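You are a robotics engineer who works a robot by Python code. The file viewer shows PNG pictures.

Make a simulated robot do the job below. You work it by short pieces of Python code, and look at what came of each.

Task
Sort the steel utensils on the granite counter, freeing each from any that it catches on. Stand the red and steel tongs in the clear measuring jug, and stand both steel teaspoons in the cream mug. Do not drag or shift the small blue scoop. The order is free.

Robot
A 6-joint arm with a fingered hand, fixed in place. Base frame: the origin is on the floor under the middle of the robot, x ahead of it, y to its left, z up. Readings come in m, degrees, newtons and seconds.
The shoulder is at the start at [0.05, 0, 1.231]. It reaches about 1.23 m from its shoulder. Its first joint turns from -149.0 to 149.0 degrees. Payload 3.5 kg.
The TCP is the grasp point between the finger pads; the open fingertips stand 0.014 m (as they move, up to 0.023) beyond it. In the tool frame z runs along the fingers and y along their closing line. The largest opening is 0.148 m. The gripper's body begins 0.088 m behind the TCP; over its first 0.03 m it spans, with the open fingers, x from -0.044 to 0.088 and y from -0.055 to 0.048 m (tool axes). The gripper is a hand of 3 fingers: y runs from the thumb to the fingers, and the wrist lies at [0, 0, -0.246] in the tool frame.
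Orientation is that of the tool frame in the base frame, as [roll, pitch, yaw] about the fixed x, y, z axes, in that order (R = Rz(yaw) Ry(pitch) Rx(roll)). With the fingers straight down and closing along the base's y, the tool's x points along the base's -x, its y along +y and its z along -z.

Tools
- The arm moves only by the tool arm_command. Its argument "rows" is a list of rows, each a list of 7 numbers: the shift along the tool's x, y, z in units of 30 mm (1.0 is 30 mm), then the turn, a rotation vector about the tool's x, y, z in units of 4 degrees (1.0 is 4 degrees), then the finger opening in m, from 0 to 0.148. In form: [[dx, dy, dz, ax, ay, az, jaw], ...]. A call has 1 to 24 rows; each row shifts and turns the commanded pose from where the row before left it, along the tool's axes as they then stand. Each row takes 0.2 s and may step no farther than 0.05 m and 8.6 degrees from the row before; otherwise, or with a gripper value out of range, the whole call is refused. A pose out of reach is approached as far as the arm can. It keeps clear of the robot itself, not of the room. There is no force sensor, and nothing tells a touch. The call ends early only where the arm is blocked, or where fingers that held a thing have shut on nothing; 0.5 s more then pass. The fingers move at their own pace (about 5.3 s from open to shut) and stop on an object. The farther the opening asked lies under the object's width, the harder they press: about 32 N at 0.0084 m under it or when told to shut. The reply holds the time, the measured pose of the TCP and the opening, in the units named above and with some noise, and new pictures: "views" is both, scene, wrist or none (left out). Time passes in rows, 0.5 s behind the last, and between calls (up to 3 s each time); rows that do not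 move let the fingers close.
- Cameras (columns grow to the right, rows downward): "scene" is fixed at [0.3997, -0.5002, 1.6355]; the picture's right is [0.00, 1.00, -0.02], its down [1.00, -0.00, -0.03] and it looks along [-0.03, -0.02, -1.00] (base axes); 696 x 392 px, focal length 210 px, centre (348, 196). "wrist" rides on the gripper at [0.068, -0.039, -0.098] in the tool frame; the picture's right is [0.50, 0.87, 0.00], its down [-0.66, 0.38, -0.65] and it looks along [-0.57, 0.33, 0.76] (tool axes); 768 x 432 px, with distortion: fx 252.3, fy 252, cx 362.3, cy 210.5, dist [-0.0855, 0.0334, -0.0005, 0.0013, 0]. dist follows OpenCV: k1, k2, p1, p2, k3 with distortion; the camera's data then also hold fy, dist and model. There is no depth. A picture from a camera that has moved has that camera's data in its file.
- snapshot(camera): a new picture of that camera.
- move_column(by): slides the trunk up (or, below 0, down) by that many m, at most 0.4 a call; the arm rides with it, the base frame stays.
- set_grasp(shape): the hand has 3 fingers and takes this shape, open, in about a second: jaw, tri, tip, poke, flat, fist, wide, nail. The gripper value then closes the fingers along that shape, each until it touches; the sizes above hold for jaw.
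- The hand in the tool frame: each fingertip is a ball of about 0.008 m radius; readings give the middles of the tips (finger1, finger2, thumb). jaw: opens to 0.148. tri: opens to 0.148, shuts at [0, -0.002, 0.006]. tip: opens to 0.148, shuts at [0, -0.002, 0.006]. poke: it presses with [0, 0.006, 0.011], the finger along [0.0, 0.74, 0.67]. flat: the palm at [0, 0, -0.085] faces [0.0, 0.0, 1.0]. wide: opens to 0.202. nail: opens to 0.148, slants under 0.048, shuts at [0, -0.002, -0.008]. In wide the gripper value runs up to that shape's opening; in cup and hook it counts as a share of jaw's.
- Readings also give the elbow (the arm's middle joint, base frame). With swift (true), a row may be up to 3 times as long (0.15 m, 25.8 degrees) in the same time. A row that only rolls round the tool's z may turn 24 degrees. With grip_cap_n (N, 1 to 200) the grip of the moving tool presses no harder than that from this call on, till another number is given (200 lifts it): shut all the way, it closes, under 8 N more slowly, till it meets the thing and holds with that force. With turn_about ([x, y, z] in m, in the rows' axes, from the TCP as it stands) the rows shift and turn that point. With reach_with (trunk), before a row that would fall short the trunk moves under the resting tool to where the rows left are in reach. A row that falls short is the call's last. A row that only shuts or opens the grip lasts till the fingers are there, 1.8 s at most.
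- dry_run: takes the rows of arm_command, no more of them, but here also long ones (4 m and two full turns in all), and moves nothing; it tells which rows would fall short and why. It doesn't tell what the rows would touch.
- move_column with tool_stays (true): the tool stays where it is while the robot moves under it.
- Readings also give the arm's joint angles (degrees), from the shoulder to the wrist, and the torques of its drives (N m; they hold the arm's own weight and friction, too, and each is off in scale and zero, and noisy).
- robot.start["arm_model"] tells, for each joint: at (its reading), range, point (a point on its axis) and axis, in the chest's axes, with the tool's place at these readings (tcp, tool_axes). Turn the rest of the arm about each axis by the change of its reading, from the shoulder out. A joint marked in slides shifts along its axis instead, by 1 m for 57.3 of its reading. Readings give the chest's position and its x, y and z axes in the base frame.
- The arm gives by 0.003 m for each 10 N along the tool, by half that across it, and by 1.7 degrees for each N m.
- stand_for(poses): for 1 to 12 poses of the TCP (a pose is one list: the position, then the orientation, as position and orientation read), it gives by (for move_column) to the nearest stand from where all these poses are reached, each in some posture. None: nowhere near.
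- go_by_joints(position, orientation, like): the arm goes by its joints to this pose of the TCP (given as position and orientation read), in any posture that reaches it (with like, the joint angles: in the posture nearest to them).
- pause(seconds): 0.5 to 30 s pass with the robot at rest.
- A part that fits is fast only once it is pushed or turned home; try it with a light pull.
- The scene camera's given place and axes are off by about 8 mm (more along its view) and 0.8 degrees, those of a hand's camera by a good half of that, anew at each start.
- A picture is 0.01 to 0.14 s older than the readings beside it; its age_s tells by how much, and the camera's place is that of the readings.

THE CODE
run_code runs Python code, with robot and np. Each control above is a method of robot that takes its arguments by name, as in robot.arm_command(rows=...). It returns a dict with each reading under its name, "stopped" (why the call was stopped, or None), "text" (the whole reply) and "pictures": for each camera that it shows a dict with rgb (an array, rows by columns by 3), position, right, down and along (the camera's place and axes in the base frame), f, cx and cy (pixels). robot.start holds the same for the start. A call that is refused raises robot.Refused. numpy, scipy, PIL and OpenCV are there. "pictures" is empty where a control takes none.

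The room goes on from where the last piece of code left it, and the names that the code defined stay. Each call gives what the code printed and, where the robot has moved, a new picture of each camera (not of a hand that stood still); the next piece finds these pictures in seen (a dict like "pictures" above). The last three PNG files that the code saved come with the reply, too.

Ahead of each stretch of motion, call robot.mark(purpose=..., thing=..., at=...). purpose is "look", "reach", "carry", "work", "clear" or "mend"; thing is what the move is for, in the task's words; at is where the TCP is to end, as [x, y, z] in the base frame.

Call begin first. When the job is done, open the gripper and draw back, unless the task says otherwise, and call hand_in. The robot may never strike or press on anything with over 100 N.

Request:
begin()

```text
The code runs in /workdir/runs/start0.
t: 0.0
position: [0.8808, -0.0644, 0.9844]
orientation: [-179.9, 0.0, 180.0]
finger_gap: 0.1479
shape: jaw
fingertips: [[0.07, 0.0411, 0.0065], [-0.071, 0.0406, 0.0061], [0.0006, -0.0815, 0.0055]]
joint angles: [4.4, 0.0, 10.0, 12.6, 0.0, -90.0, -94.4]
joint torques: [-0.02, -0.02, 0.08, 0.09, -0.03, -0.01, 0.0]
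elbow: [0.7818, -0.0551, 1.2303]
trunk travel left (down, up): [-0.746, 0.224]
chest position: [0.0001, -0.0007, 1.2308]
chest axes: [[1.0, 0.0, 0.0], [0.0, 1.0, 0.0], [0.0, 0.0, 1.0]]
at 0 s; pictures: scene, wrist
```

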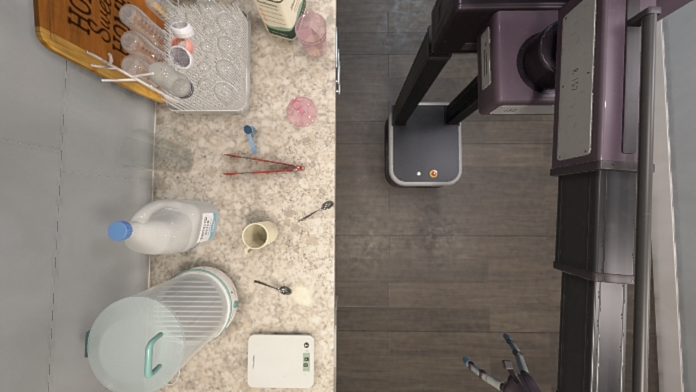

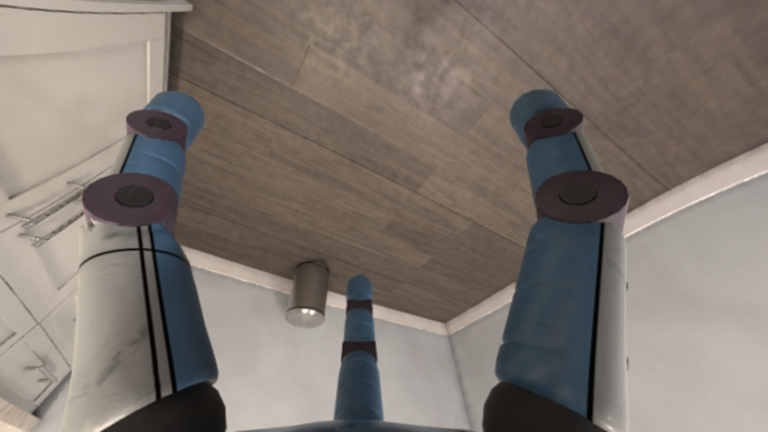

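```python
from PIL import Image
import json
s=robot.start
print({k:v for k,v in s.items() if k not in('pictures','text')})
for c,p in s['pictures'].items(): print(c,{k:v for k,v in p.items() if k!='rgb'})
im=Image.fromarray(s['pictures']['scene']['rgb'])
im.crop((100,90,350,330)).resize((1250,1200),Image.LANCZOS).save('a.png')
im.resize((1392*1,784),Image.LANCZOS).save('b.png')
```

```text
{'stopped': None, 't': 0.0, 'position': [0.8808, -0.0644, 0.9844], 'orientation': [-179.9, 0.0, 180.0], 'finger_gap': 0.1479, 'shape': 'jaw', 'fingertips': [[0.07, 0.0411, 0.0065], [-0.071, 0.0406, 0.0061], [0.0006, -0.0815, 0.0055]], 'joint angles': [4.4, 0.0, 10.0, 12.6, 0.0, -90.0, -94.4], 'joint torques': [-0.02, -0.02, 0.08, 0.09, -0.03, -0.01, 0.0], 'elbow': [0.7818, -0.0551, 1.2303], 'trunk travel left (down, up)': [-0.746, 0.224], 'chest position': [0.0001, -0.0007, 1.2308], 'chest axes': [[1.0, 0.0, 0.0], [0.0, 1.0, 0.0], [0.0, 0.0, 1.0]], 'arm_model': {'at': [4.4, 0.0, 9.97, 12.58, -0.01, -90.0, -94.4], 'range': [[-147.0, 147.0], [0.0, 0.0], [0.0, 16.0], [0.0, 16.0], [-164.0, 164.0], [-115.0, 115.0], [-172.0, 172.0]], 'point': [[0.05, 0.0, -0.1099], [0.05, 0.0, 0.0001], [0.5426, -0.038, 0.0001], [0.7815, -0.0563, 0.0001], [0.7815, -0.0563, 0.0001], [0.8812, -0.064, 0.0001], [0.8812, -0.064, -0.0649]], 'axis': [[0.0, 0.0, -1.0], [0.0, 0.0, 0.0], [0.9971, -0.0767, 0.0], [0.9971, -0.0767, 0.0], [0.9971, -0.0767, 0.0], [-0.0767, -0.9971, 0.0001], [0.0, -0.0001, -1.0]], 'slides': [False, False, True, True, False, False, False], 'tcp': [0.8812, -0.064, -0.2456], 'tool_axes': [[-1.0, 0.0, 0.0], [0.0, 1.0, -0.0001], [0.0, -0.0001, -1.0]]}}
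scene {'position': array([ 0.3997, -0.5002,  1.6355]), 'right': array([ 0.    ,  0.9997, -0.0244]), 'down': array([ 9.994e-01, -9.000e-04, -3.470e-02]), 'along': array([-0.0348, -0.0244, -0.9991]), 'f': 210.2, 'cx': 348.0, 'cy': 196.0, 'age_s': 0.057}
wrist {'position': array([ 0.8127, -0.1047,  1.0822]), 'right': array([-0.4989,  0.8666,  0.0013]), 'down': array([0.6556, 0.3764, 0.6545]), 'along': array([ 0.5667,  0.3274, -0.7561]), 'f': 252.3, 'cx': 362.3, 'cy': 210.5, 'fy': 252.0, 'dist': array([-0.0855,  0.0334, -0.0005,  0.0013,  0.    ]), 'model': 'radial', 'age_s': 0.039}
at 0 s; pictures: a.png, b.png
```

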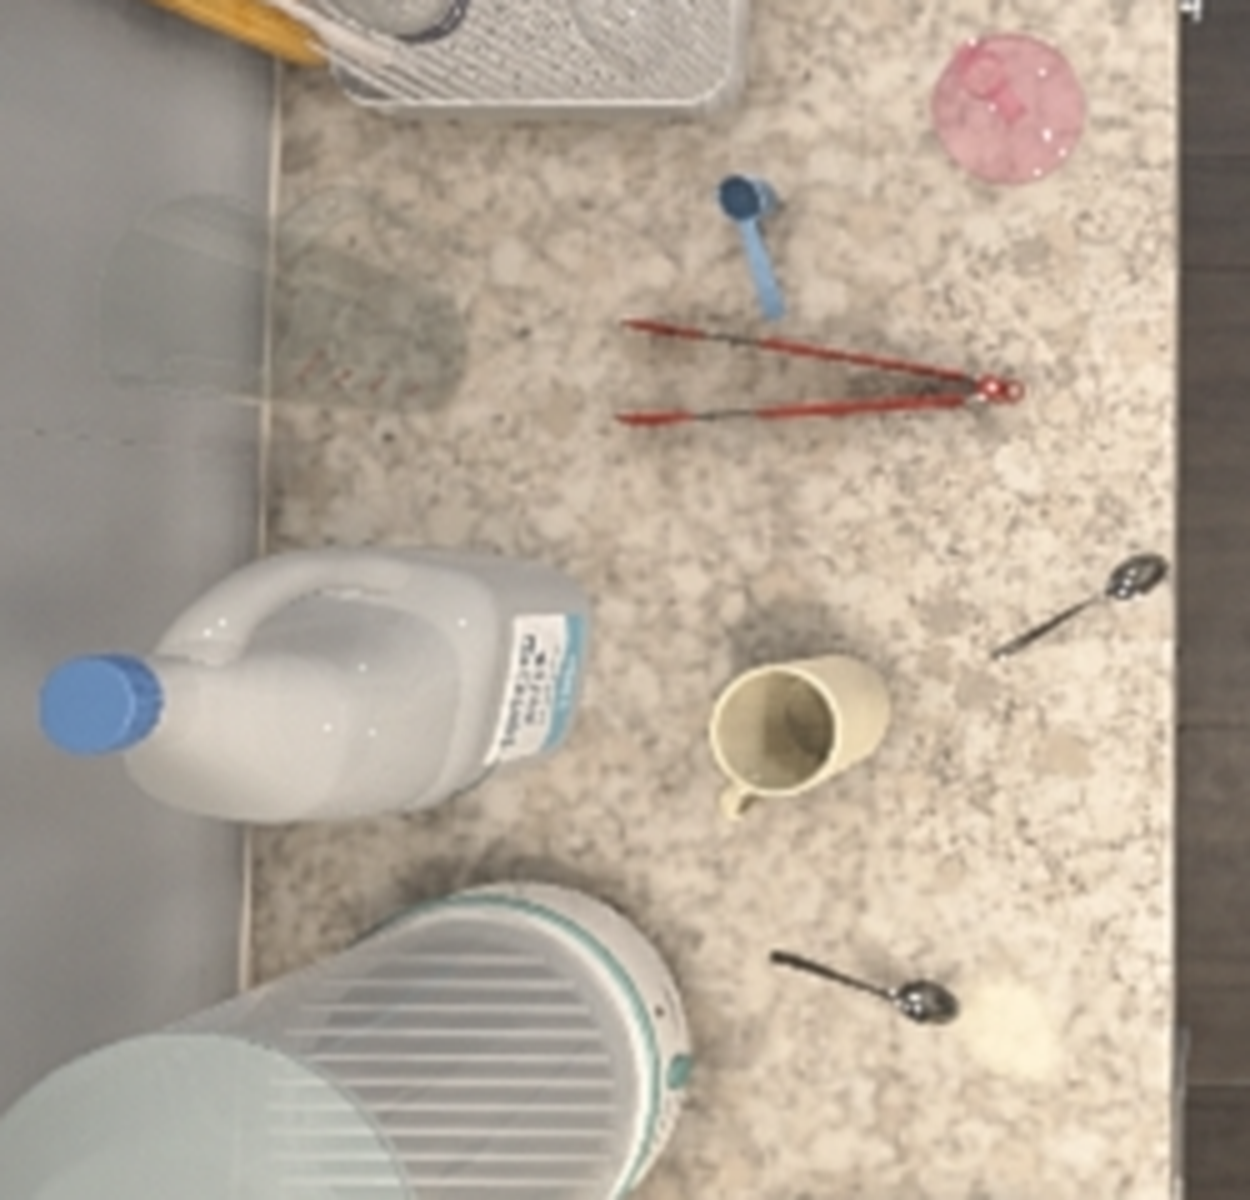

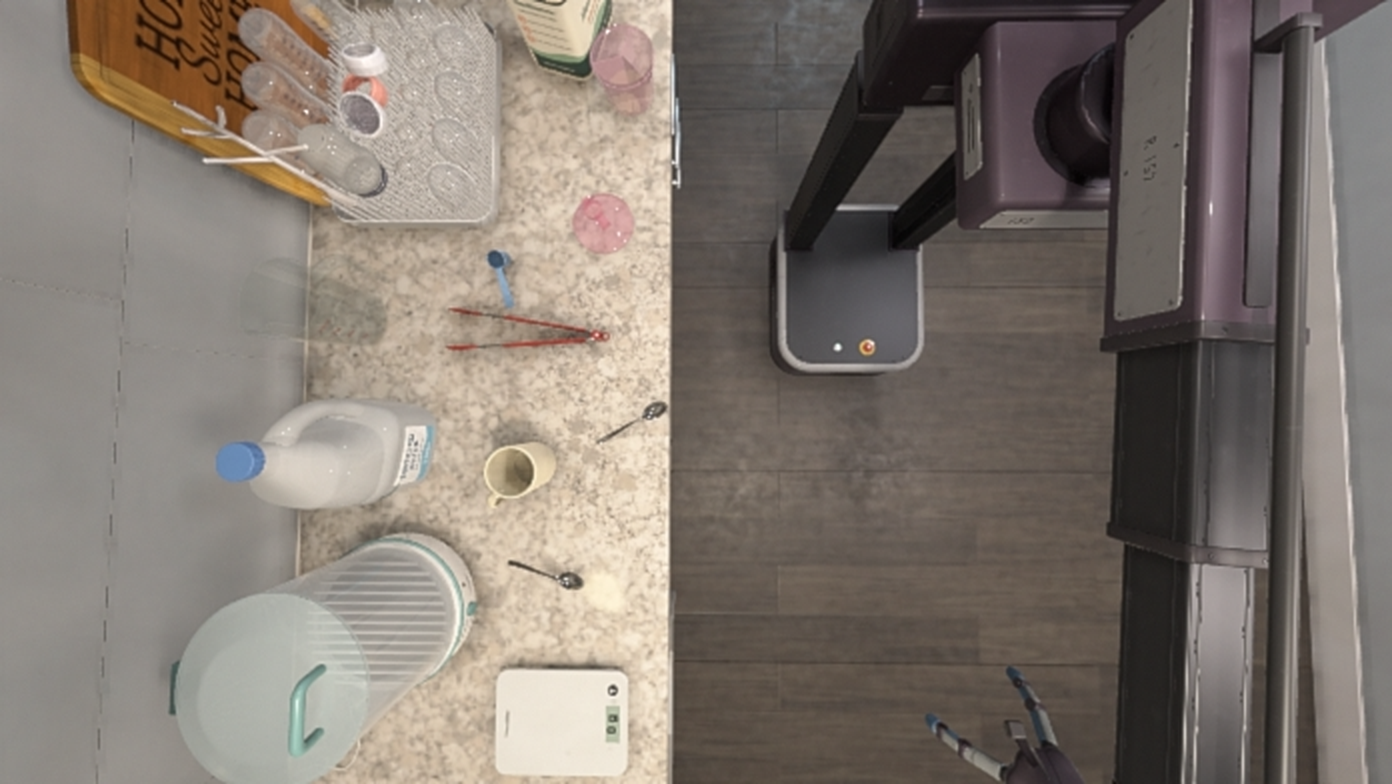

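```python
import cv2
from scipy.spatial.transform import Rotation as Rot, Slerp
np.set_printoptions(precision=4,suppress=True)
def Rof(o): return Rot.from_euler('xyz',o,degrees=True).as_matrix()
def oof(R): return Rot.from_matrix(R).as_euler('xyz',degrees=True)
def ray(p,u,v):
    if 'dist' in p:
        K=np.array([[p['f'],0,p['cx']],[0,p['fy'],p['cy']],[0,0,1.]])
        x,y=cv2.undistortPointsIter(np.array([[[u,v]]],float),K,np.array(p['dist']),None,None,(3,100,1e-9))[0,0]
    else: x,y=(u-p['cx'])/p['f'],(v-p['cy'])/p['f']
    d=np.array(p['along'])+x*np.array(p['right'])+y*np.array(p['down'])
    return np.array(p['position']),d/np.linalg.norm(d)
def onz(p,u,v,z):
    o,d=ray(p,u,v); return o+d*(z-o[2])/d[2]
def proj(p,X):
    X=np.atleast_2d(X)-np.array(p['position'])
    c=np.stack([X@np.array(p['right']),X@np.array(p['down']),X@np.array(p['along'])],1)
    x,y=c[:,0]/c[:,2],c[:,1]/c[:,2]
    if 'dist' in p:
        k1,k2,p1,p2,k3=p['dist']; r2=x*x+y*y; k=1+k1*r2+k2*r2*r2+k3*r2**3
        x,y=x*k+2*p1*x*y+p2*(r2+2*x*x),y*k+p1*(r2+2*y*y)+2*p2*x*y
        return np.stack([p['cx']+p['f']*x,p['cy']+p['fy']*y],1)
    return np.stack([p['cx']+p['f']*x,p['cy']+p['f']*y],1)
def tri(obs):
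    A=np.zeros((3,3));b=np.zeros(3)
    for p,u,v in obs:
        o,d=ray(p,u,v);M=np.eye(3)-np.outer(d,d);A+=M;b+=M@o
    X=np.linalg.solve(A,b)
    return X,[np.round(proj(p,X)[0]-[u,v],1) for p,u,v in obs]
def crop(rgb,box,k,name,grid=10):
    from PIL import ImageDraw
    im=Image.fromarray(np.clip(rgb,0,255).astype(np.uint8)).crop(box).resize(((box[2]-box[0])*k,(box[3]-box[1])*k),Image.BICUBIC)
    d=ImageDraw.Draw(im)
    if grid:
        for u in range((box[0]//grid+1)*grid,box[2],grid):
            x=(u-box[0]+.5)*k; d.line([x,0,x,8],fill=(255,255,0)); d.text((x+2,8),str(u),fill=(255,0,255))
        for v in range((box[1]//grid+1)*grid,box[3],grid):
            y=(v-box[1]+.5)*k; d.line([0,y,8,y],fill=(255,255,0)); d.text((10,y-5),str(v),fill=(255,0,255))
    im.save(name); return im
ims=[]
for i in range(6):
    r=robot.snapshot(camera='scene'); ims.append(r['pictures']['scene']['rgb'].astype(float))
print(r['text'])
S0=dict(r['pictures']['scene']); S0['rgb']=np.mean(ims,0)
crop(S0['rgb'],(110,115,210,185),12,'a.png')
crop(S0['rgb'],(215,115,315,190),12,'b.png')
crop(S0['rgb'],(235,195,340,305),10,'c.png')
print(robot.dry_run(rows=[[0,0,-5,0,0,0,0.148]])['text'])
print(robot.dry_run(rows=[[0,0,-1,0,0,0,0.148]]*7)['text'])
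print(robot.dry_run(rows=[[0,0,1,0,0,0,0.148]]*12)['text'])
```

```text
taken
would fall short: row 1 (row 1: the arm can't take that pose from this posture; short by 0.15 m and 0.0 degrees; the last pose is in reach with the trunk moved by 0.15 m; with reach_with the robot looks for a place from which the rows are in reach)
fingertips at the last pose, as now bent (base frame): [[0.81, -0.023, 1.129], [0.952, -0.023, 1.129], [0.881, -0.146, 1.129]]
would fall short: row 1, 2, 3, 4, 5, 6, 7 (row 1: the arm can't take that pose from this posture; short by 0.03 m and 0.0 degrees; no clear posture reaches the last pose from here; with reach_with the robot looks for a place from which the rows are in reach)
fingertips at the last pose, as now bent (base frame): [[0.81, -0.023, 1.189], [0.952, -0.023, 1.189], [0.881, -0.146, 1.189]]
would fall short: row 1, 2, 3, 4, 5, 6, 7, 8, 9, 10, 11, 12 (row 1: the arm can't take that pose from this posture; short by 0.03 m and 0.0 degrees; no clear posture reaches the last pose from here; with reach_with the robot looks for a place from which the rows are in reach)
fingertips at the last pose, as now bent (base frame): [[0.81, -0.023, 0.619], [0.952, -0.023, 0.619], [0.881, -0.146, 0.619]]
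at 0 s; pictures: scene, wrist, a.png, b.png, c.png
```

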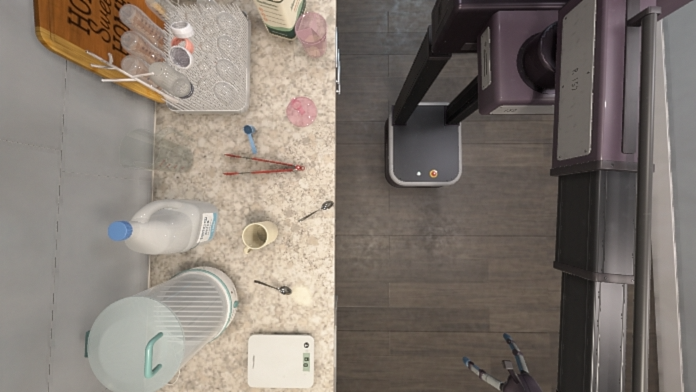

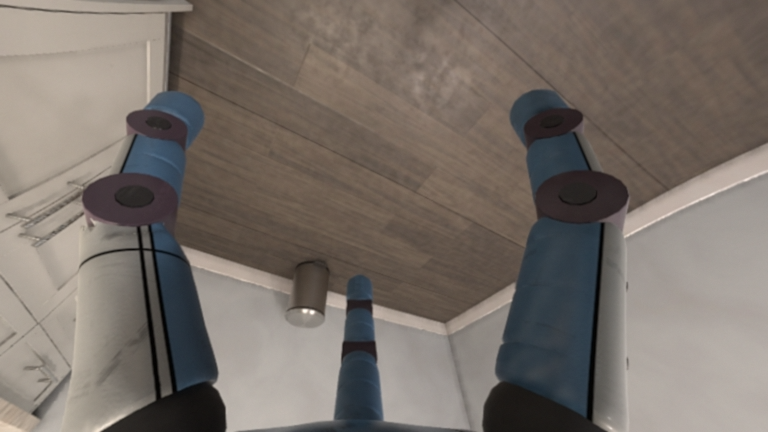

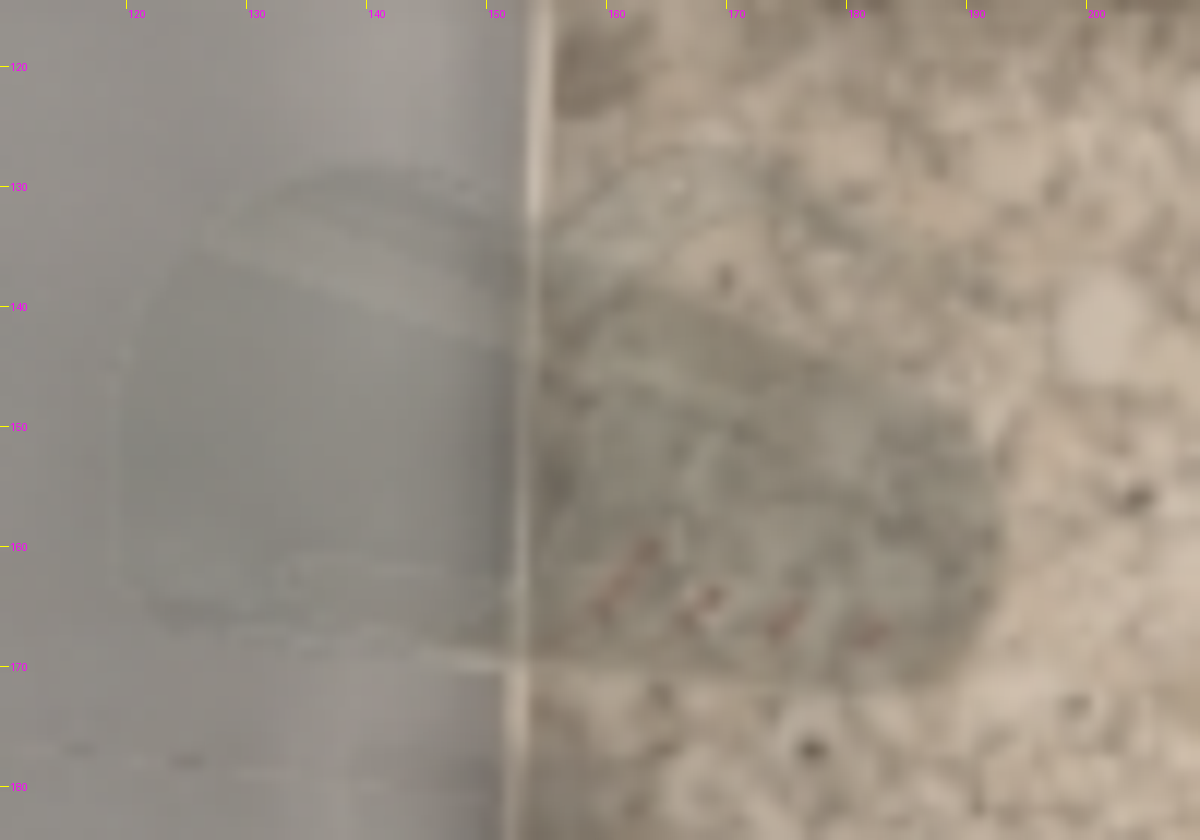

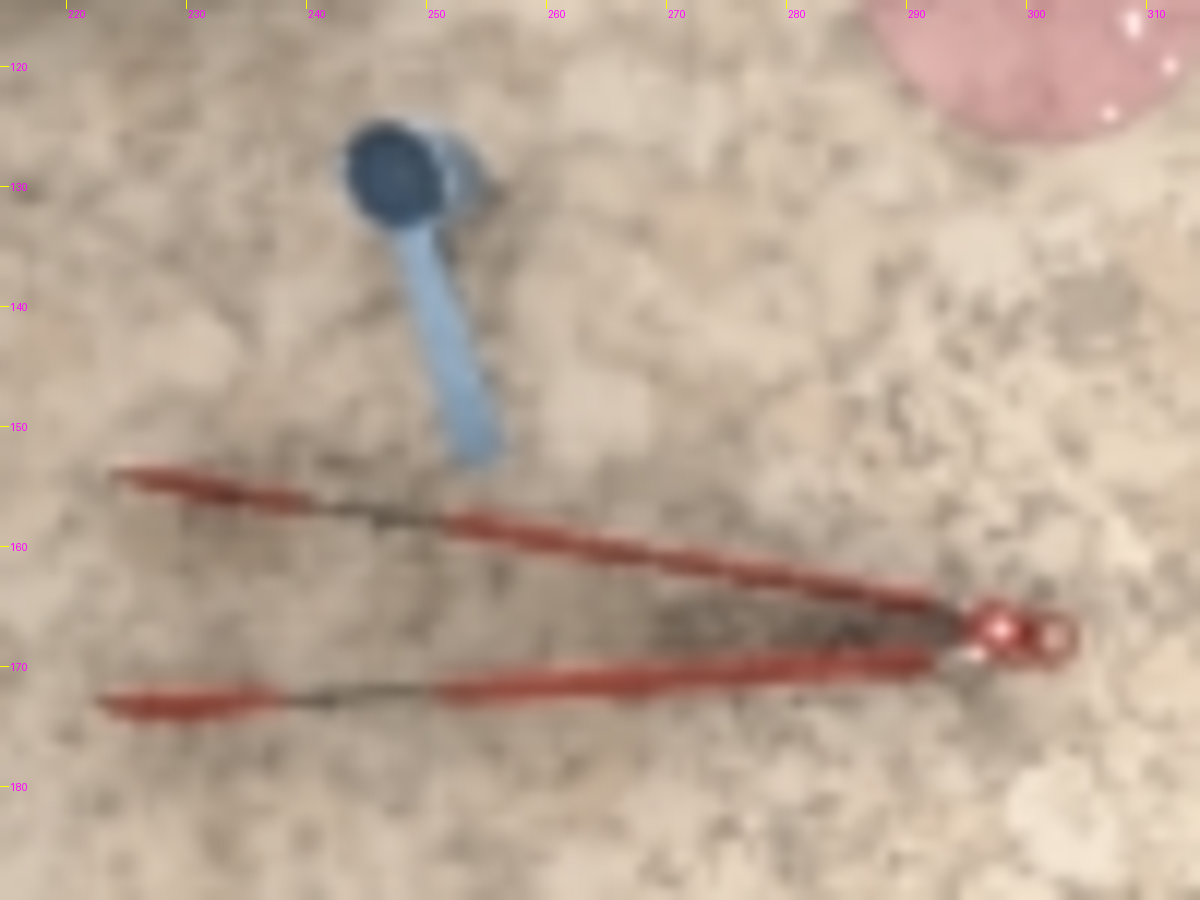

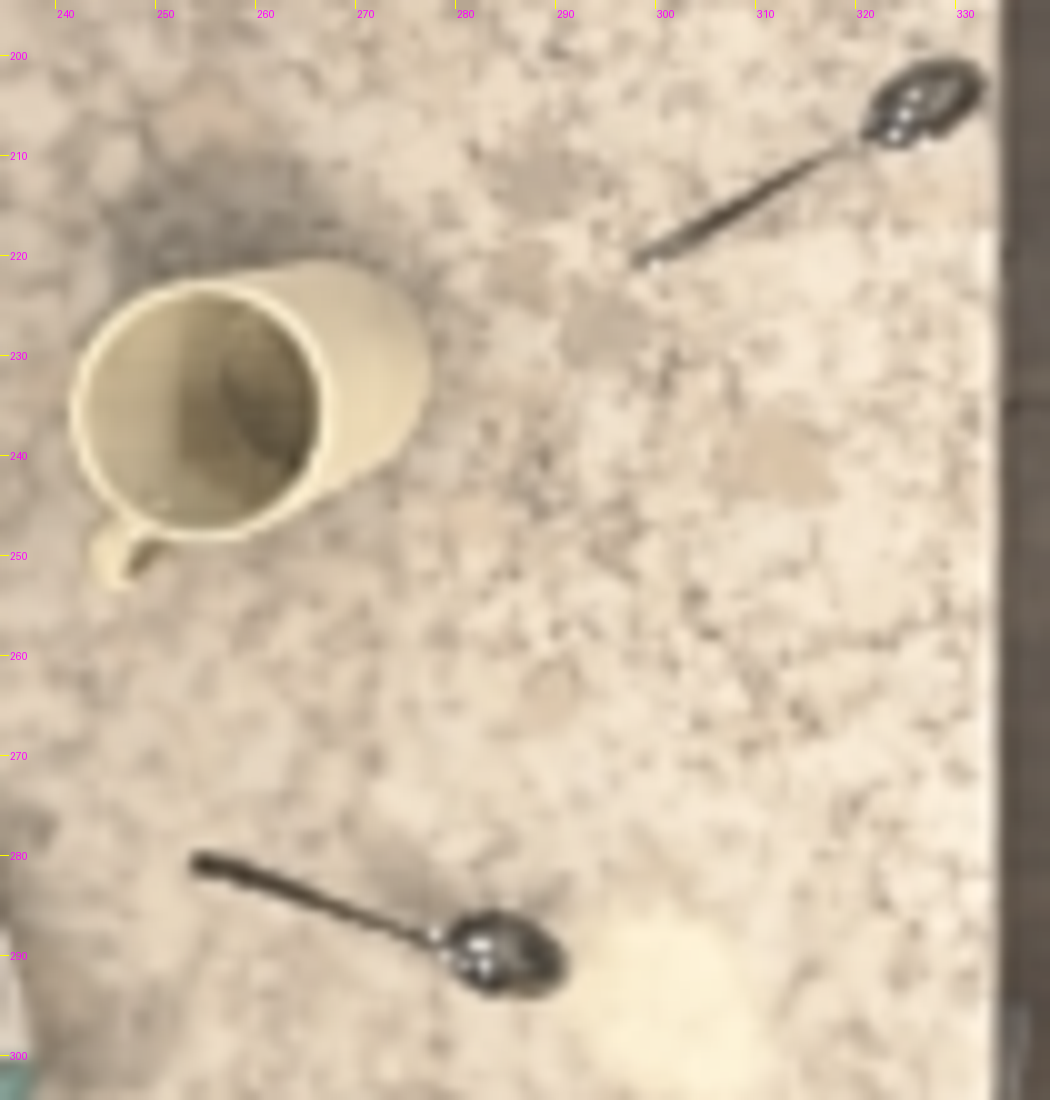

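```python
for dz in (0.001,0.002,0.004,0.008,0.016):
    print(dz, robot.dry_run(rows=[[0,0,-dz/0.03,0,0,0,0.148]])['text'][:200])
print([np.abs(ims[i]-ims[0]).mean() for i in range(6)])
pts=dict(sAh=(297.8,220.8),sAb=(333,202.5),sBh=(253.5,280.5),sBb=(291.3,291.5),tip1=(224,154),tip2=(222.5,173),ring=(304.3,167.7),hinge=(297.5,167),scoopend=(254,153.5),edge0=(335.5,20),edge1=(335,380),wall0=(154.3,120),wall1=(149,290),mugb=(266.3,231.6),jugb=(179,158))
for z in (0.86,0.91):
    print(z)
    for k,(u,v) in pts.items():
        X=onz(S0,u,v,z); print(k,X,np.hypot(X[0]-.05,X[1]).round(3))
W0=robot.start['pictures']['wrist']
crop(W0['rgb'],(0,0,300,432),3,'a.png',20)
crop(S0['rgb'],(420,310,580,392),8,'b.png',10)
R=Rof(s['orientation']);print(proj(S0,np.array(s['position'])+np.array(s['fingertips'])@R.T),proj(W0,np.array(s['position'])+np.array(s['fingertips'])@R.T))
```

```text
0.001 every row is in reach
fingertips at the last pose, as now bent (base frame): [[0.81, -0.023, 0.98], [0.952, -0.023, 0.98], [0.881, -0.146, 0.98]]
0.002 every row is in reach
fingertips at the last pose, as now bent (base frame): [[0.81, -0.023, 0.981], [0.952, -0.023, 0.981], [0.881, -0.146, 0.981]]
0.004 would fall short: row 1 (row 1: the arm can't take that pose from this posture; short by 0.004 m and 0.0 degrees; no clear posture reaches the last pose from here; with reach_with the robot looks for 
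0.008 would fall short: row 1 (row 1: the arm can't take that pose from this posture; short by 0.008 m and 0.0 degrees; no clear posture reaches the last pose from here; it does with the tool turned by [-15
0.016 would fall short: row 1 (row 1: the arm can't take that pose from this posture; short by 0.016 m and 0.0 degrees; no clear posture reaches the last pose from here; with reach_with the robot looks for 
[np.float64(0.0), np.float64(0.798746725701775), np.float64(0.7996654840096958), np.float64(0.797659365470326), np.float64(0.7992024395965283), np.float64(0.7982311459066386)]
0.86
sAh [ 0.4643 -0.7049  0.86  ] 0.818
sAb [ 0.3967 -0.5746  0.86  ] 0.671
sBh [ 0.6837 -0.8672  0.86  ] 1.074
sBb [ 0.7222 -0.7267  0.86  ] 0.99
tip1 [ 0.2137 -0.9871  0.86  ] 1.001
tip2 [ 0.2857 -0.9914  0.86  ] 1.019
ring [ 0.267  -0.6821  0.86  ] 0.716
hinge [ 0.2642 -0.7077  0.86  ] 0.739
scoopend [ 0.2125 -0.8727  0.86  ] 0.888
edge0 [-0.2981 -0.5667  0.86  ] 0.665
edge1 [ 1.0334 -0.5658  0.86  ] 1.135
wall0 [ 0.081  -1.2606  0.86  ] 1.261
wall1 [ 0.722  -1.2598  0.86  ] 1.428
mugb [ 0.5044 -0.822   0.86  ] 0.939
jugb [ 0.228 -1.16   0.86 ] 1.174
0.91
sAh [ 0.4602 -0.6917  0.91  ] 0.804
sAb [ 0.3969 -0.5698  0.91  ] 0.667
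sBh [ 0.6654 -0.8435  0.91  ] 1.044
sBb [ 0.7014 -0.7121  0.91  ] 0.965
tip1 [ 0.2257 -0.9558  0.91  ] 0.972
tip2 [ 0.2931 -0.9597  0.91  ] 0.99
ring [ 0.2755 -0.6704  0.91  ] 0.707
hinge [ 0.273  -0.6943  0.91  ] 0.729
scoopend [ 0.2246 -0.8487  0.91  ] 0.866
edge0 [-0.2531 -0.5624  0.91  ] 0.639
edge1 [ 0.9926 -0.5616  0.91  ] 1.097
wall0 [ 0.1016 -1.2116  0.91  ] 1.213
wall1 [ 0.7013 -1.2109  0.91  ] 1.375
mugb [ 0.4977 -0.8013  0.91  ] 0.918
jugb [ 0.2391 -1.1174  0.91  ] 1.133
[[512.1244 340.2921]
 [513.342  388.8373]
 [471.42   363.5837]] [[528.3361 120.0568]
 [363.0993 283.381 ]
 [198.7415 119.2005]]
at 0 s; pictures: scene, wrist, a.png, b.png
```

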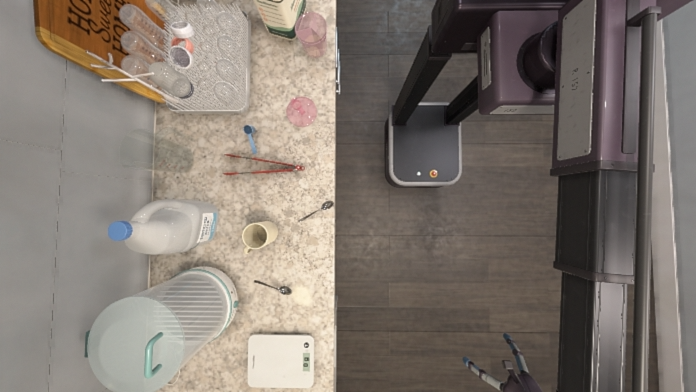

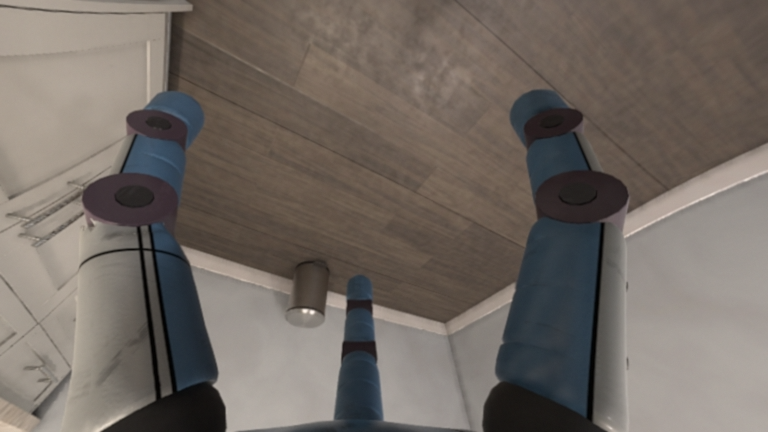

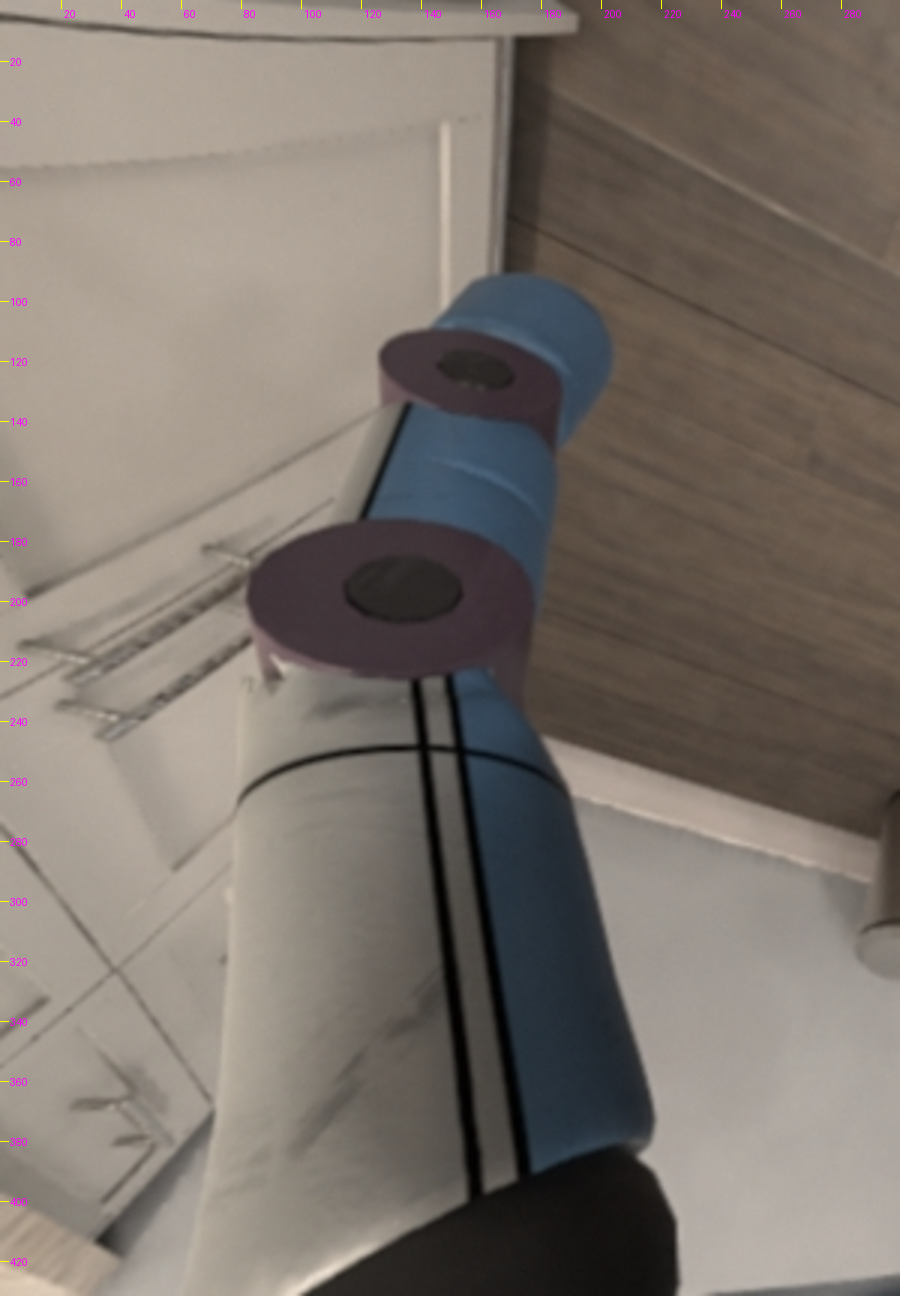

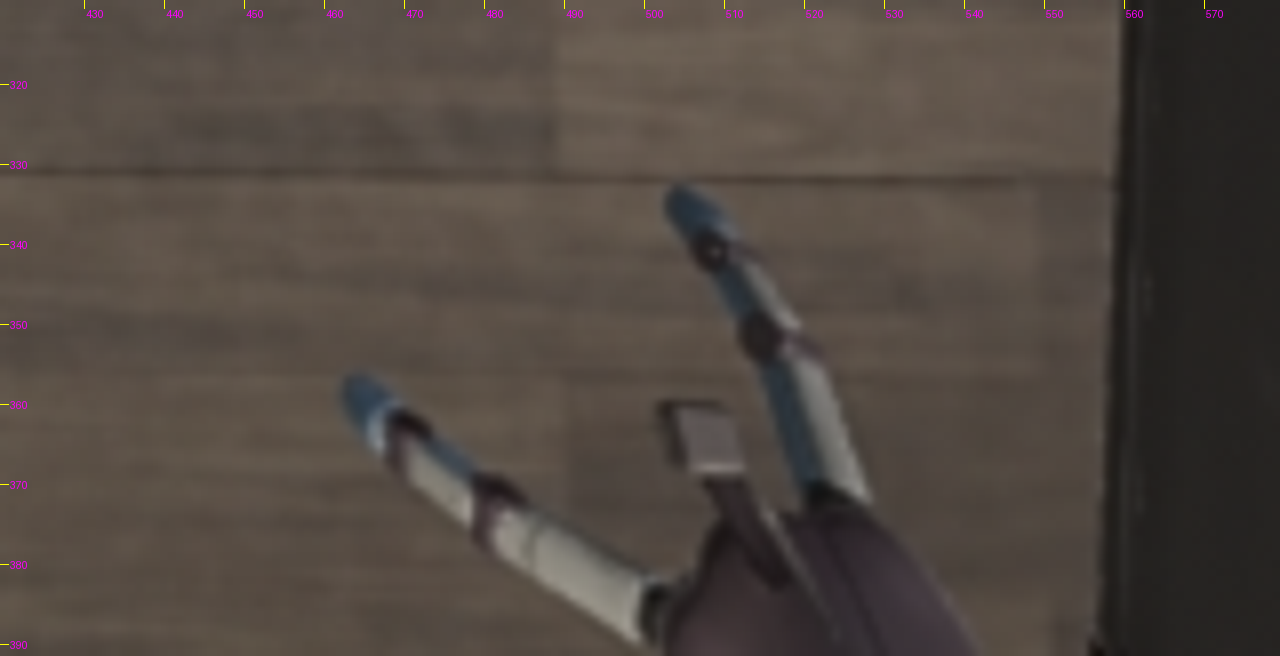

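```python
crop(W0['rgb'],(0,360,90,432),12,'a.png',10)
def ony(p,u,v,y):
    o,d=ray(p,u,v); return o+d*(y-o[1])/d[1]
for uv in [(39,417),(0,394),(25,431),(0,420),(0,431)]:
    print(uv,ony(W0,*uv,-0.562))
# arm beam cross-section from the scene picture
for uv in [(553,165),(590,165),(637,165),(556,262),(600,268),(637,272),(560,300),(600,300),(626,300)]:
    print(uv,[onz(S0,*uv,z) for z in (1.17,1.23,1.29)])
```

```text
(39, 417) [ 2.4585 -0.562   0.885 ]
(0, 394) [ 2.0615 -0.562   0.8837]
(25, 431) [ 2.4497 -0.562   0.9172]
(0, 420) [ 2.2039 -0.562   0.9154]
(0, 431) [ 2.2709 -0.562   0.9299]
(553, 165) [array([ 0.3164, -0.0654,  1.17  ]), array([ 0.3271, -0.1214,  1.23  ]), array([ 0.3379, -0.1775,  1.29  ])]
(590, 165) [array([0.3167, 0.0129, 1.17  ]), array([ 0.3274, -0.0532,  1.23  ]), array([ 0.3381, -0.1193,  1.29  ])]
(637, 165) [array([0.3172, 0.1115, 1.17  ]), array([0.3278, 0.0326, 1.23  ]), array([ 0.3384, -0.0462,  1.29  ])]
(556, 262) [array([ 0.5253, -0.066 ,  1.17  ]), array([ 0.5091, -0.122 ,  1.23  ]), array([ 0.4929, -0.1779,  1.29  ])]
(600, 268) [array([0.5373, 0.0251, 1.17  ]), array([ 0.5196, -0.0426,  1.23  ]), array([ 0.5018, -0.1103,  1.29  ])]
(637, 272) [array([0.5451, 0.1009, 1.17  ]), array([0.5264, 0.0235, 1.23  ]), array([ 0.5076, -0.054 ,  1.29  ])]
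(560, 300) [array([ 0.6053, -0.0604,  1.17  ]), array([ 0.5788, -0.1171,  1.23  ]), array([ 0.5523, -0.1738,  1.29  ])]
(600, 300) [array([0.6044, 0.0223, 1.17  ]), array([ 0.578, -0.045,  1.23 ]), array([ 0.5516, -0.1124,  1.29  ])]
(626, 300) [array([0.6038, 0.0757, 1.17  ]), array([0.5775, 0.0015, 1.23  ]), array([ 0.5512, -0.0727,  1.29  ])]
at 0 s; pictures: a.png
```

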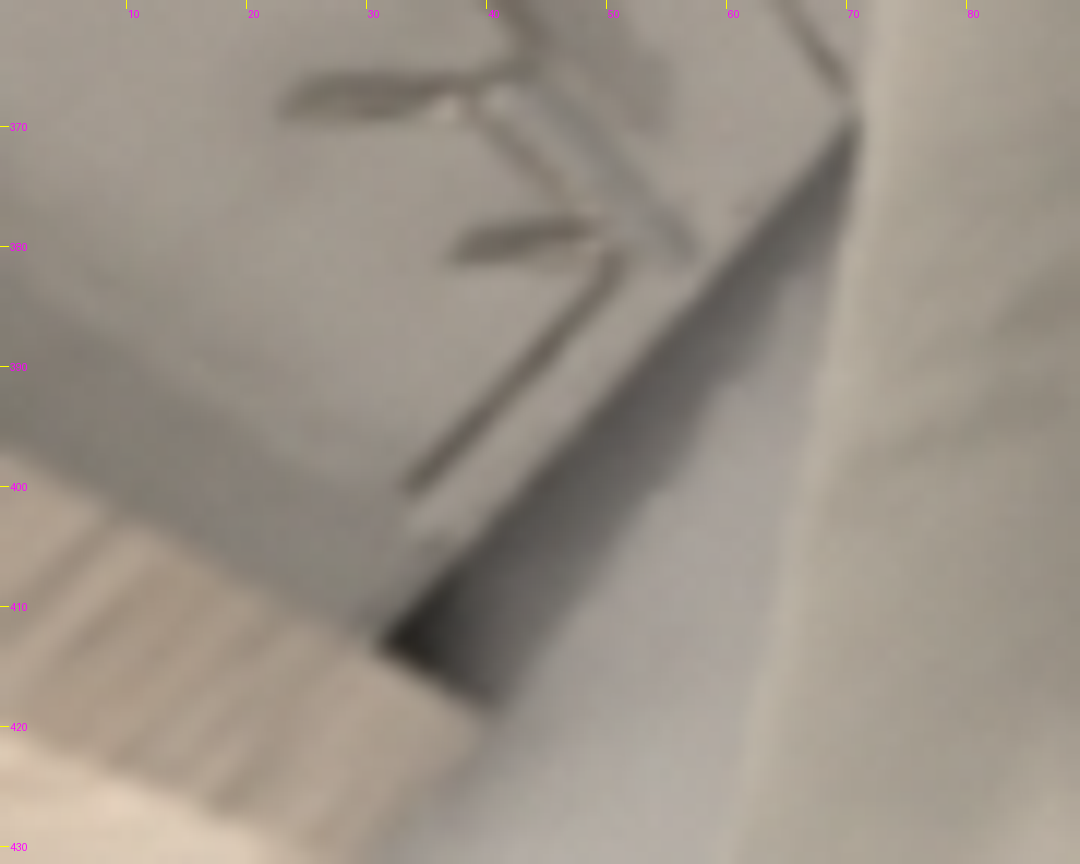

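```python
L=0.2457
Rx=lambda a:Rot.from_euler('x',a,degrees=True).as_matrix()
Ry=lambda a:Rot.from_euler('y',a,degrees=True).as_matrix()
Rz=lambda a:Rot.from_euler('z',a,degrees=True).as_matrix()
R0=(Rz(-4.4)@Ry(90)).T@np.diag([-1.,1,-1])@Rz(94.4)
def fk(q1,r,q5,q6,q7,h):
    R=Rz(-q1)@Rx(q5)@Ry(-q6)@R0@Rz(q7); W=np.array([.05,0,h])+Rz(-q1)@[r,0,0]
    return W+L*R[:,2],R
def ik(p,R):
    W=p-L*R[:,2]; q1=-np.degrees(np.arctan2(W[1],W[0]-.05)); r=np.hypot(W[1],W[0]-.05)
    z=Rz(q1)@R[:,2]; q6=-np.degrees(np.arccos(np.clip(z[0],-1,1))); q5=np.degrees(np.arctan2(z[1],-z[2]))
    M=(Rz(-q1)@Rx(q5)@Ry(-q6)@R0).T@R
    return np.array([q1,r,q5,q6,np.degrees(np.arctan2(M[1,0],M[0,0])),W[2]])
RB=np.hypot(.8312,.064)-22.55/57.3
def fkr(r):
    j=r['joint angles']; return fk(j[0],RB+(j[2]+j[3])/57.3,j[4],j[5],j[6],r['chest position'][2])
def down(az): return Rz(az)@np.diag([1.,-1,-1])
CMD=dict(p=np.array([.8812,-.064,1.231-L]),R=np.diag([-1.,1,-1]),g=0.148)
LOG=[];VIEWS=[]
def rows_of(poses,gs):
    p,R=CMD['p'],CMD['R'];rows=[]
    for (p1,R1),g in zip(poses,gs):
        rows.append([*(R.T@(p1-p)/.03),*(Rot.from_matrix(R.T@R1).as_rotvec(degrees=True)/4),g]);p,R=p1,R1
    return [[float(x) for x in r] for r in rows]
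def ease(n,k=0.25):
    t=(np.arange(n)+.5)/n; v=np.minimum(1,np.minimum(t,1-t)/k); return np.cumsum(v)/v.sum()
def line(p1,R1,n):
    W0_=CMD['p']-L*CMD['R'][:,2];W1=np.array(p1)-L*R1[:,2];W1[2]=W0_[2]
    sl=Slerp([0,1],Rot.from_matrix([CMD['R'],R1]));out=[]
    for t in ease(n):
        R=sl(min(t,1)).as_matrix();out.append((W0_+(W1-W0_)*t+L*R[:,2],R))
    return out
def rep(r):
    LOG.append(r)
    e=Rot.from_matrix(Rof(r['orientation'])@CMD['R'].T).as_rotvec(degrees=True)
    print('t',r['t'],'stop',r['stopped'],'pos',r['position'],'err mm',((np.array(r['position'])-CMD['p'])*1e3).round(1),'deg',e.round(1),'gap',r['finger_gap'],'\n q',r['joint angles'],'tq',r['joint torques'],'h',r['chest position'][2],'tips',r['fingertips'])
def run(poses,g=None,**kw):
    if g is None:g=CMD['g']
    gs=list(g) if hasattr(g,'__len__') else [g]*len(poses)
    r=robot.arm_command(rows=rows_of(poses,gs),**kw)
    CMD.update(p=poses[-1][0].copy(),R=poses[-1][1].copy(),g=gs[-1]);rep(r);return r
def col(by):
    r=robot.move_column(by=float(by));CMD['p']=CMD['p']+[0,0,by];rep(r);return r
def view(n=4):
    rs=[robot.snapshot(camera='wrist') for i in range(n)]
    ps=[x['pictures']['wrist'] for x in rs];p=dict(ps[-1])
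    for k in('rgb','position','right','down','along'):p[k]=np.mean([np.array(x[k],float) for x in ps],0)
    ss=[robot.snapshot(camera='scene')['pictures']['scene']['rgb'].astype(float) for i in range(n)]
    p['scene']=np.mean(ss,0);p['cp']=CMD['p'].copy();p['cR']=CMD['R'].copy();p['r']=LOG[-1]
    VIEWS.append(p);print('view',len(VIEWS)-1,'cam in tool',CMD['R'].T@(p['position']-CMD['p']));return p
print(ik(CMD['p'],CMD['R']))
PT=np.array([.271,-.752,0]);PS=CMD['p'].copy()
robot.mark(purpose='reach',thing='red and steel tongs',at=[.271,-.752,.935])
col(0.07)
f=0.66
r=run(line(PS+(PT-PS)*f,down(180-87*f),18))
print(r['text'])
v=view()
```

```text
[  4.4029   0.8337   0.     -90.     -94.4029   1.231 ]
t 1.4 stop None pos [0.8808, -0.0644, 1.056] err mm [-0.4 -0.4  0.7] deg [-0.1  0.  -0. ] gap 0.1479 
 q [4.4, 0.0, 10.0, 12.6, 0.0, -90.0, -94.4] tq [0.11, -0.04, 0.25, 0.11, -0.03, -0.04, 0.01] h 1.3013 tips [[0.07, 0.0411, 0.0065], [-0.071, 0.0406, 0.0061], [0.0006, -0.0815, 0.0055]]
t 5.4 stop None pos [0.4768, -0.5175, 1.0547] err mm [-1.7  0.6 -0.6] deg [ 0.3 -0.3  0.2] gap 0.1479 
 q [50.5, 0.0, 5.5, 7.8, 0.3, -90.1, -83.3] tq [0.11, -0.01, -0.07, -0.12, 0.02, 0.06, 0.01] h 1.3013 tips [[0.07, 0.0411, 0.0065], [-0.071, 0.0406, 0.0061], [0.0006, -0.0815, 0.0055]]
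t: 5.4
position: [0.4768, -0.5175, 1.0547]
orientation: [179.6, -0.1, 122.8]
finger_gap: 0.1479
shape: jaw
fingertips: [[0.07, 0.0411, 0.0065], [-0.071, 0.0406, 0.0061], [0.0006, -0.0815, 0.0055]]
joint angles: [50.5, 0.0, 5.5, 7.8, 0.3, -90.1, -83.3]
joint torques: [0.11, -0.01, -0.07, -0.12, 0.02, 0.06, 0.01]
elbow: [0.4089, -0.441, 1.3014]
joints allow a turn about the tool's z of: [250.0, -90.0]
trunk travel left (down, up): [-0.816, 0.154]
chest position: [0.0001, -0.0002, 1.3013]
chest axes: [[1.0, 0.0, 0.0002], [0.0, 1.0, 0.0001], [-0.0002, -0.0001, 1.0]]
view 0 cam in tool [ 0.0683 -0.0412 -0.0983]
at 5 s; pictures: scene, wrist
```

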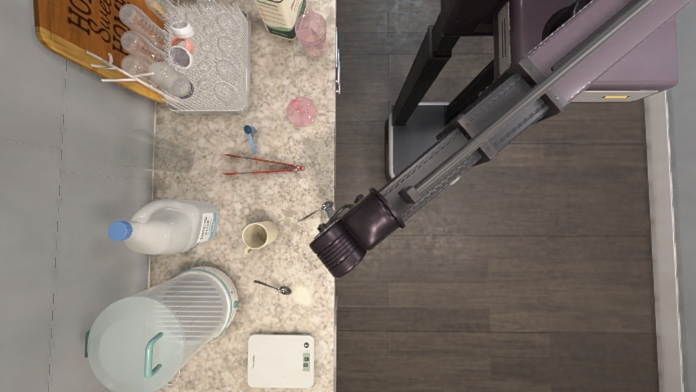

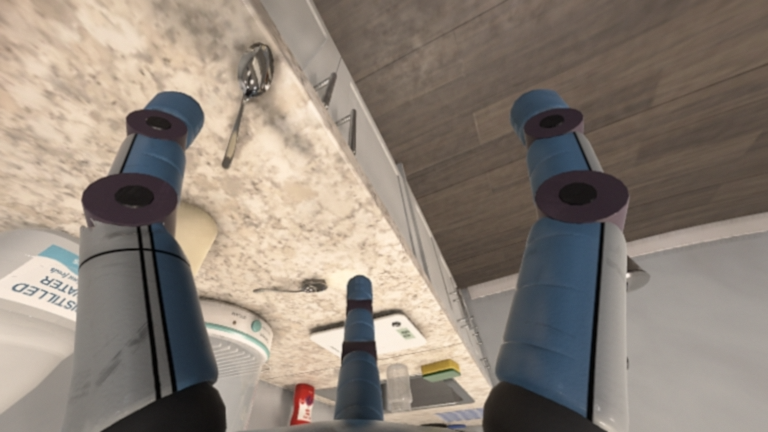

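```python
V0=VIEWS[0]
crop(V0['rgb'],(190,30,310,180),7,'a.png',10)
crop(V0['rgb'],(240,260,340,310),10,'b.png',10)
print(tri([(S0,*pts['sAh']),(V0,225,168)]),tri([(S0,*pts['sAb']),(V0,262,43)]))
print(tri([(S0,*pts['sBh']),(V0,253,290)]),tri([(S0,*pts['sBb']),(V0,327,286)]))
```

```text
(array([ 0.4636, -0.6919,  0.906 ]), [array([0.2, 0.9]), array([-2.5, -1.8])]) (array([ 0.3945, -0.5695,  0.9073]), [array([ 0.2, -0.7]), array([1.3, 3.2])])
(array([ 0.6676, -0.8405,  0.9119]), [array([0.6, 0.9]), array([-2. , -0.6])]) (array([ 0.6986, -0.7033,  0.9248]), [array([1.3, 1. ]), array([-3.4, -0.4])])
at 5 s; pictures: a.png, b.png
```

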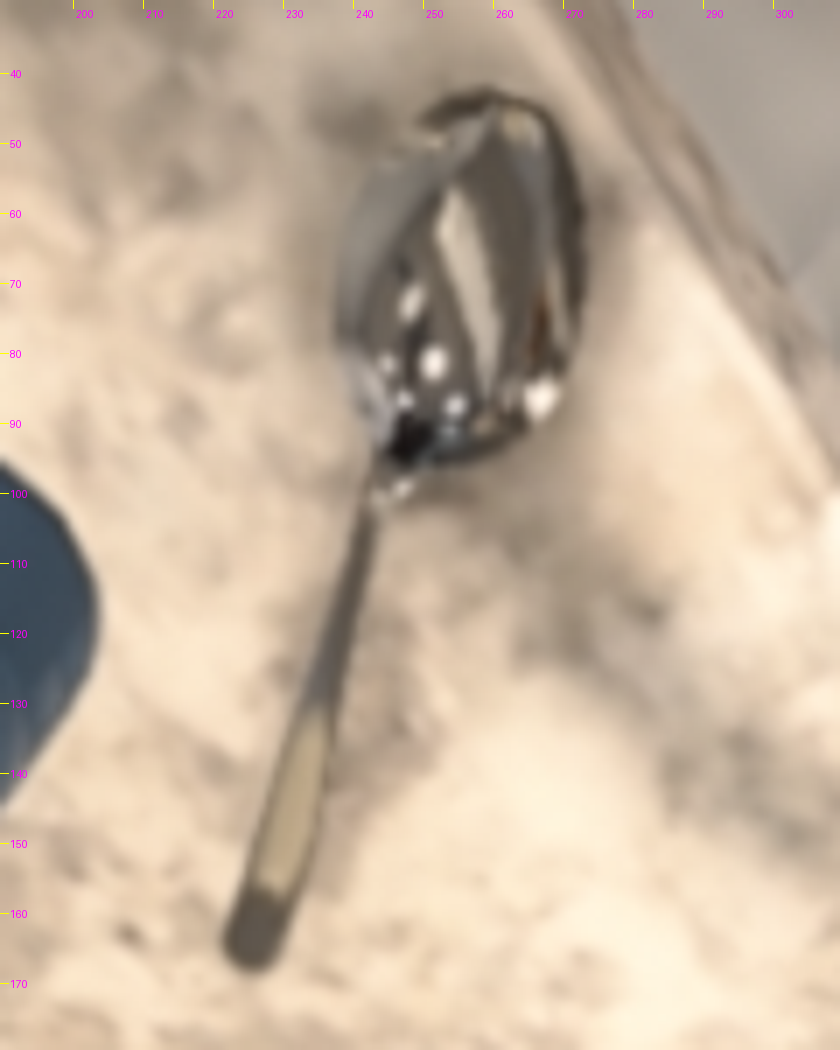

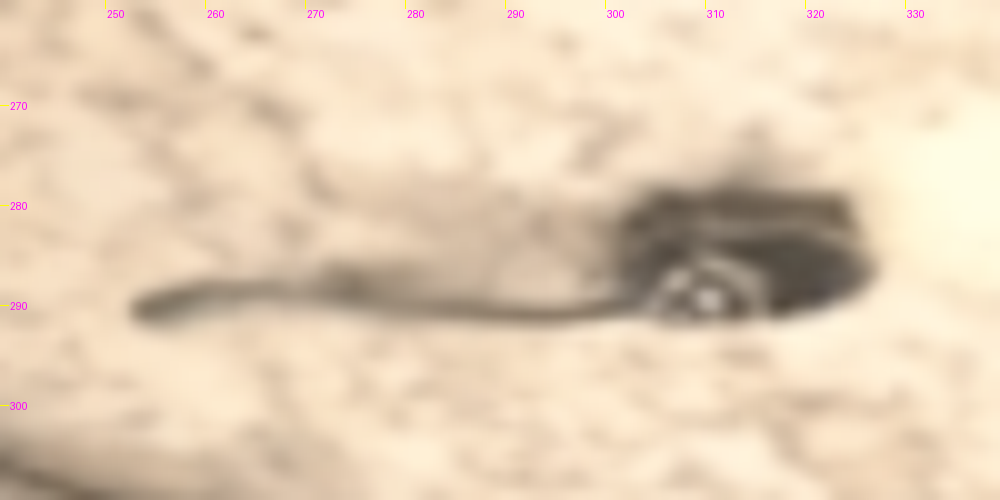

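```python
f=0.85
r=run(line(PS+(PT-PS)*f,down(180-87*f),7),g=np.linspace(.143,.120,7))
v=view()
Image.fromarray(v['rgb'].astype(np.uint8)).save('a.png')
r=run(line(PT,down(93),7),g=np.linspace(.115,.090,7))
v=view()
```

```text
t 7.4 stop None pos [0.3631, -0.649, 1.0548] err mm [ 0.6 -0.2 -0.5] deg [-0.1  0.1  0.1] gap 0.1146 
 q [64.2, 0.0, 6.9, 9.1, -0.2, -89.9, -80.4] tq [-0.38, -0.03, -0.14, -0.22, -0.12, 0.07, 0.04] h 1.3013 tips [[0.0569, 0.0335, 0.0062], [-0.0577, 0.0328, 0.006], [-0.0001, -0.0665, 0.0061]]
view 1 cam in tool [ 0.0653 -0.04   -0.0974]
t 9.4 stop None pos [0.2702, -0.7513, 1.0542] err mm [-0.8  0.7 -1.1] deg [ 0.2 -0.1  0.1] gap 0.0894 
 q [73.7, 0.0, 8.8, 10.9, 0.2, -90.1, -76.9] tq [-0.5, -0.08, -0.15, -0.18, -0.1, 0.04, 0.0] h 1.3013 tips [[0.0464, 0.0263, 0.0053], [-0.0445, 0.0265, 0.006], [0.0003, -0.0526, 0.0059]]
view 2 cam in tool [ 0.0673 -0.0404 -0.0971]
at 9 s; pictures: scene, wrist, a.png
```

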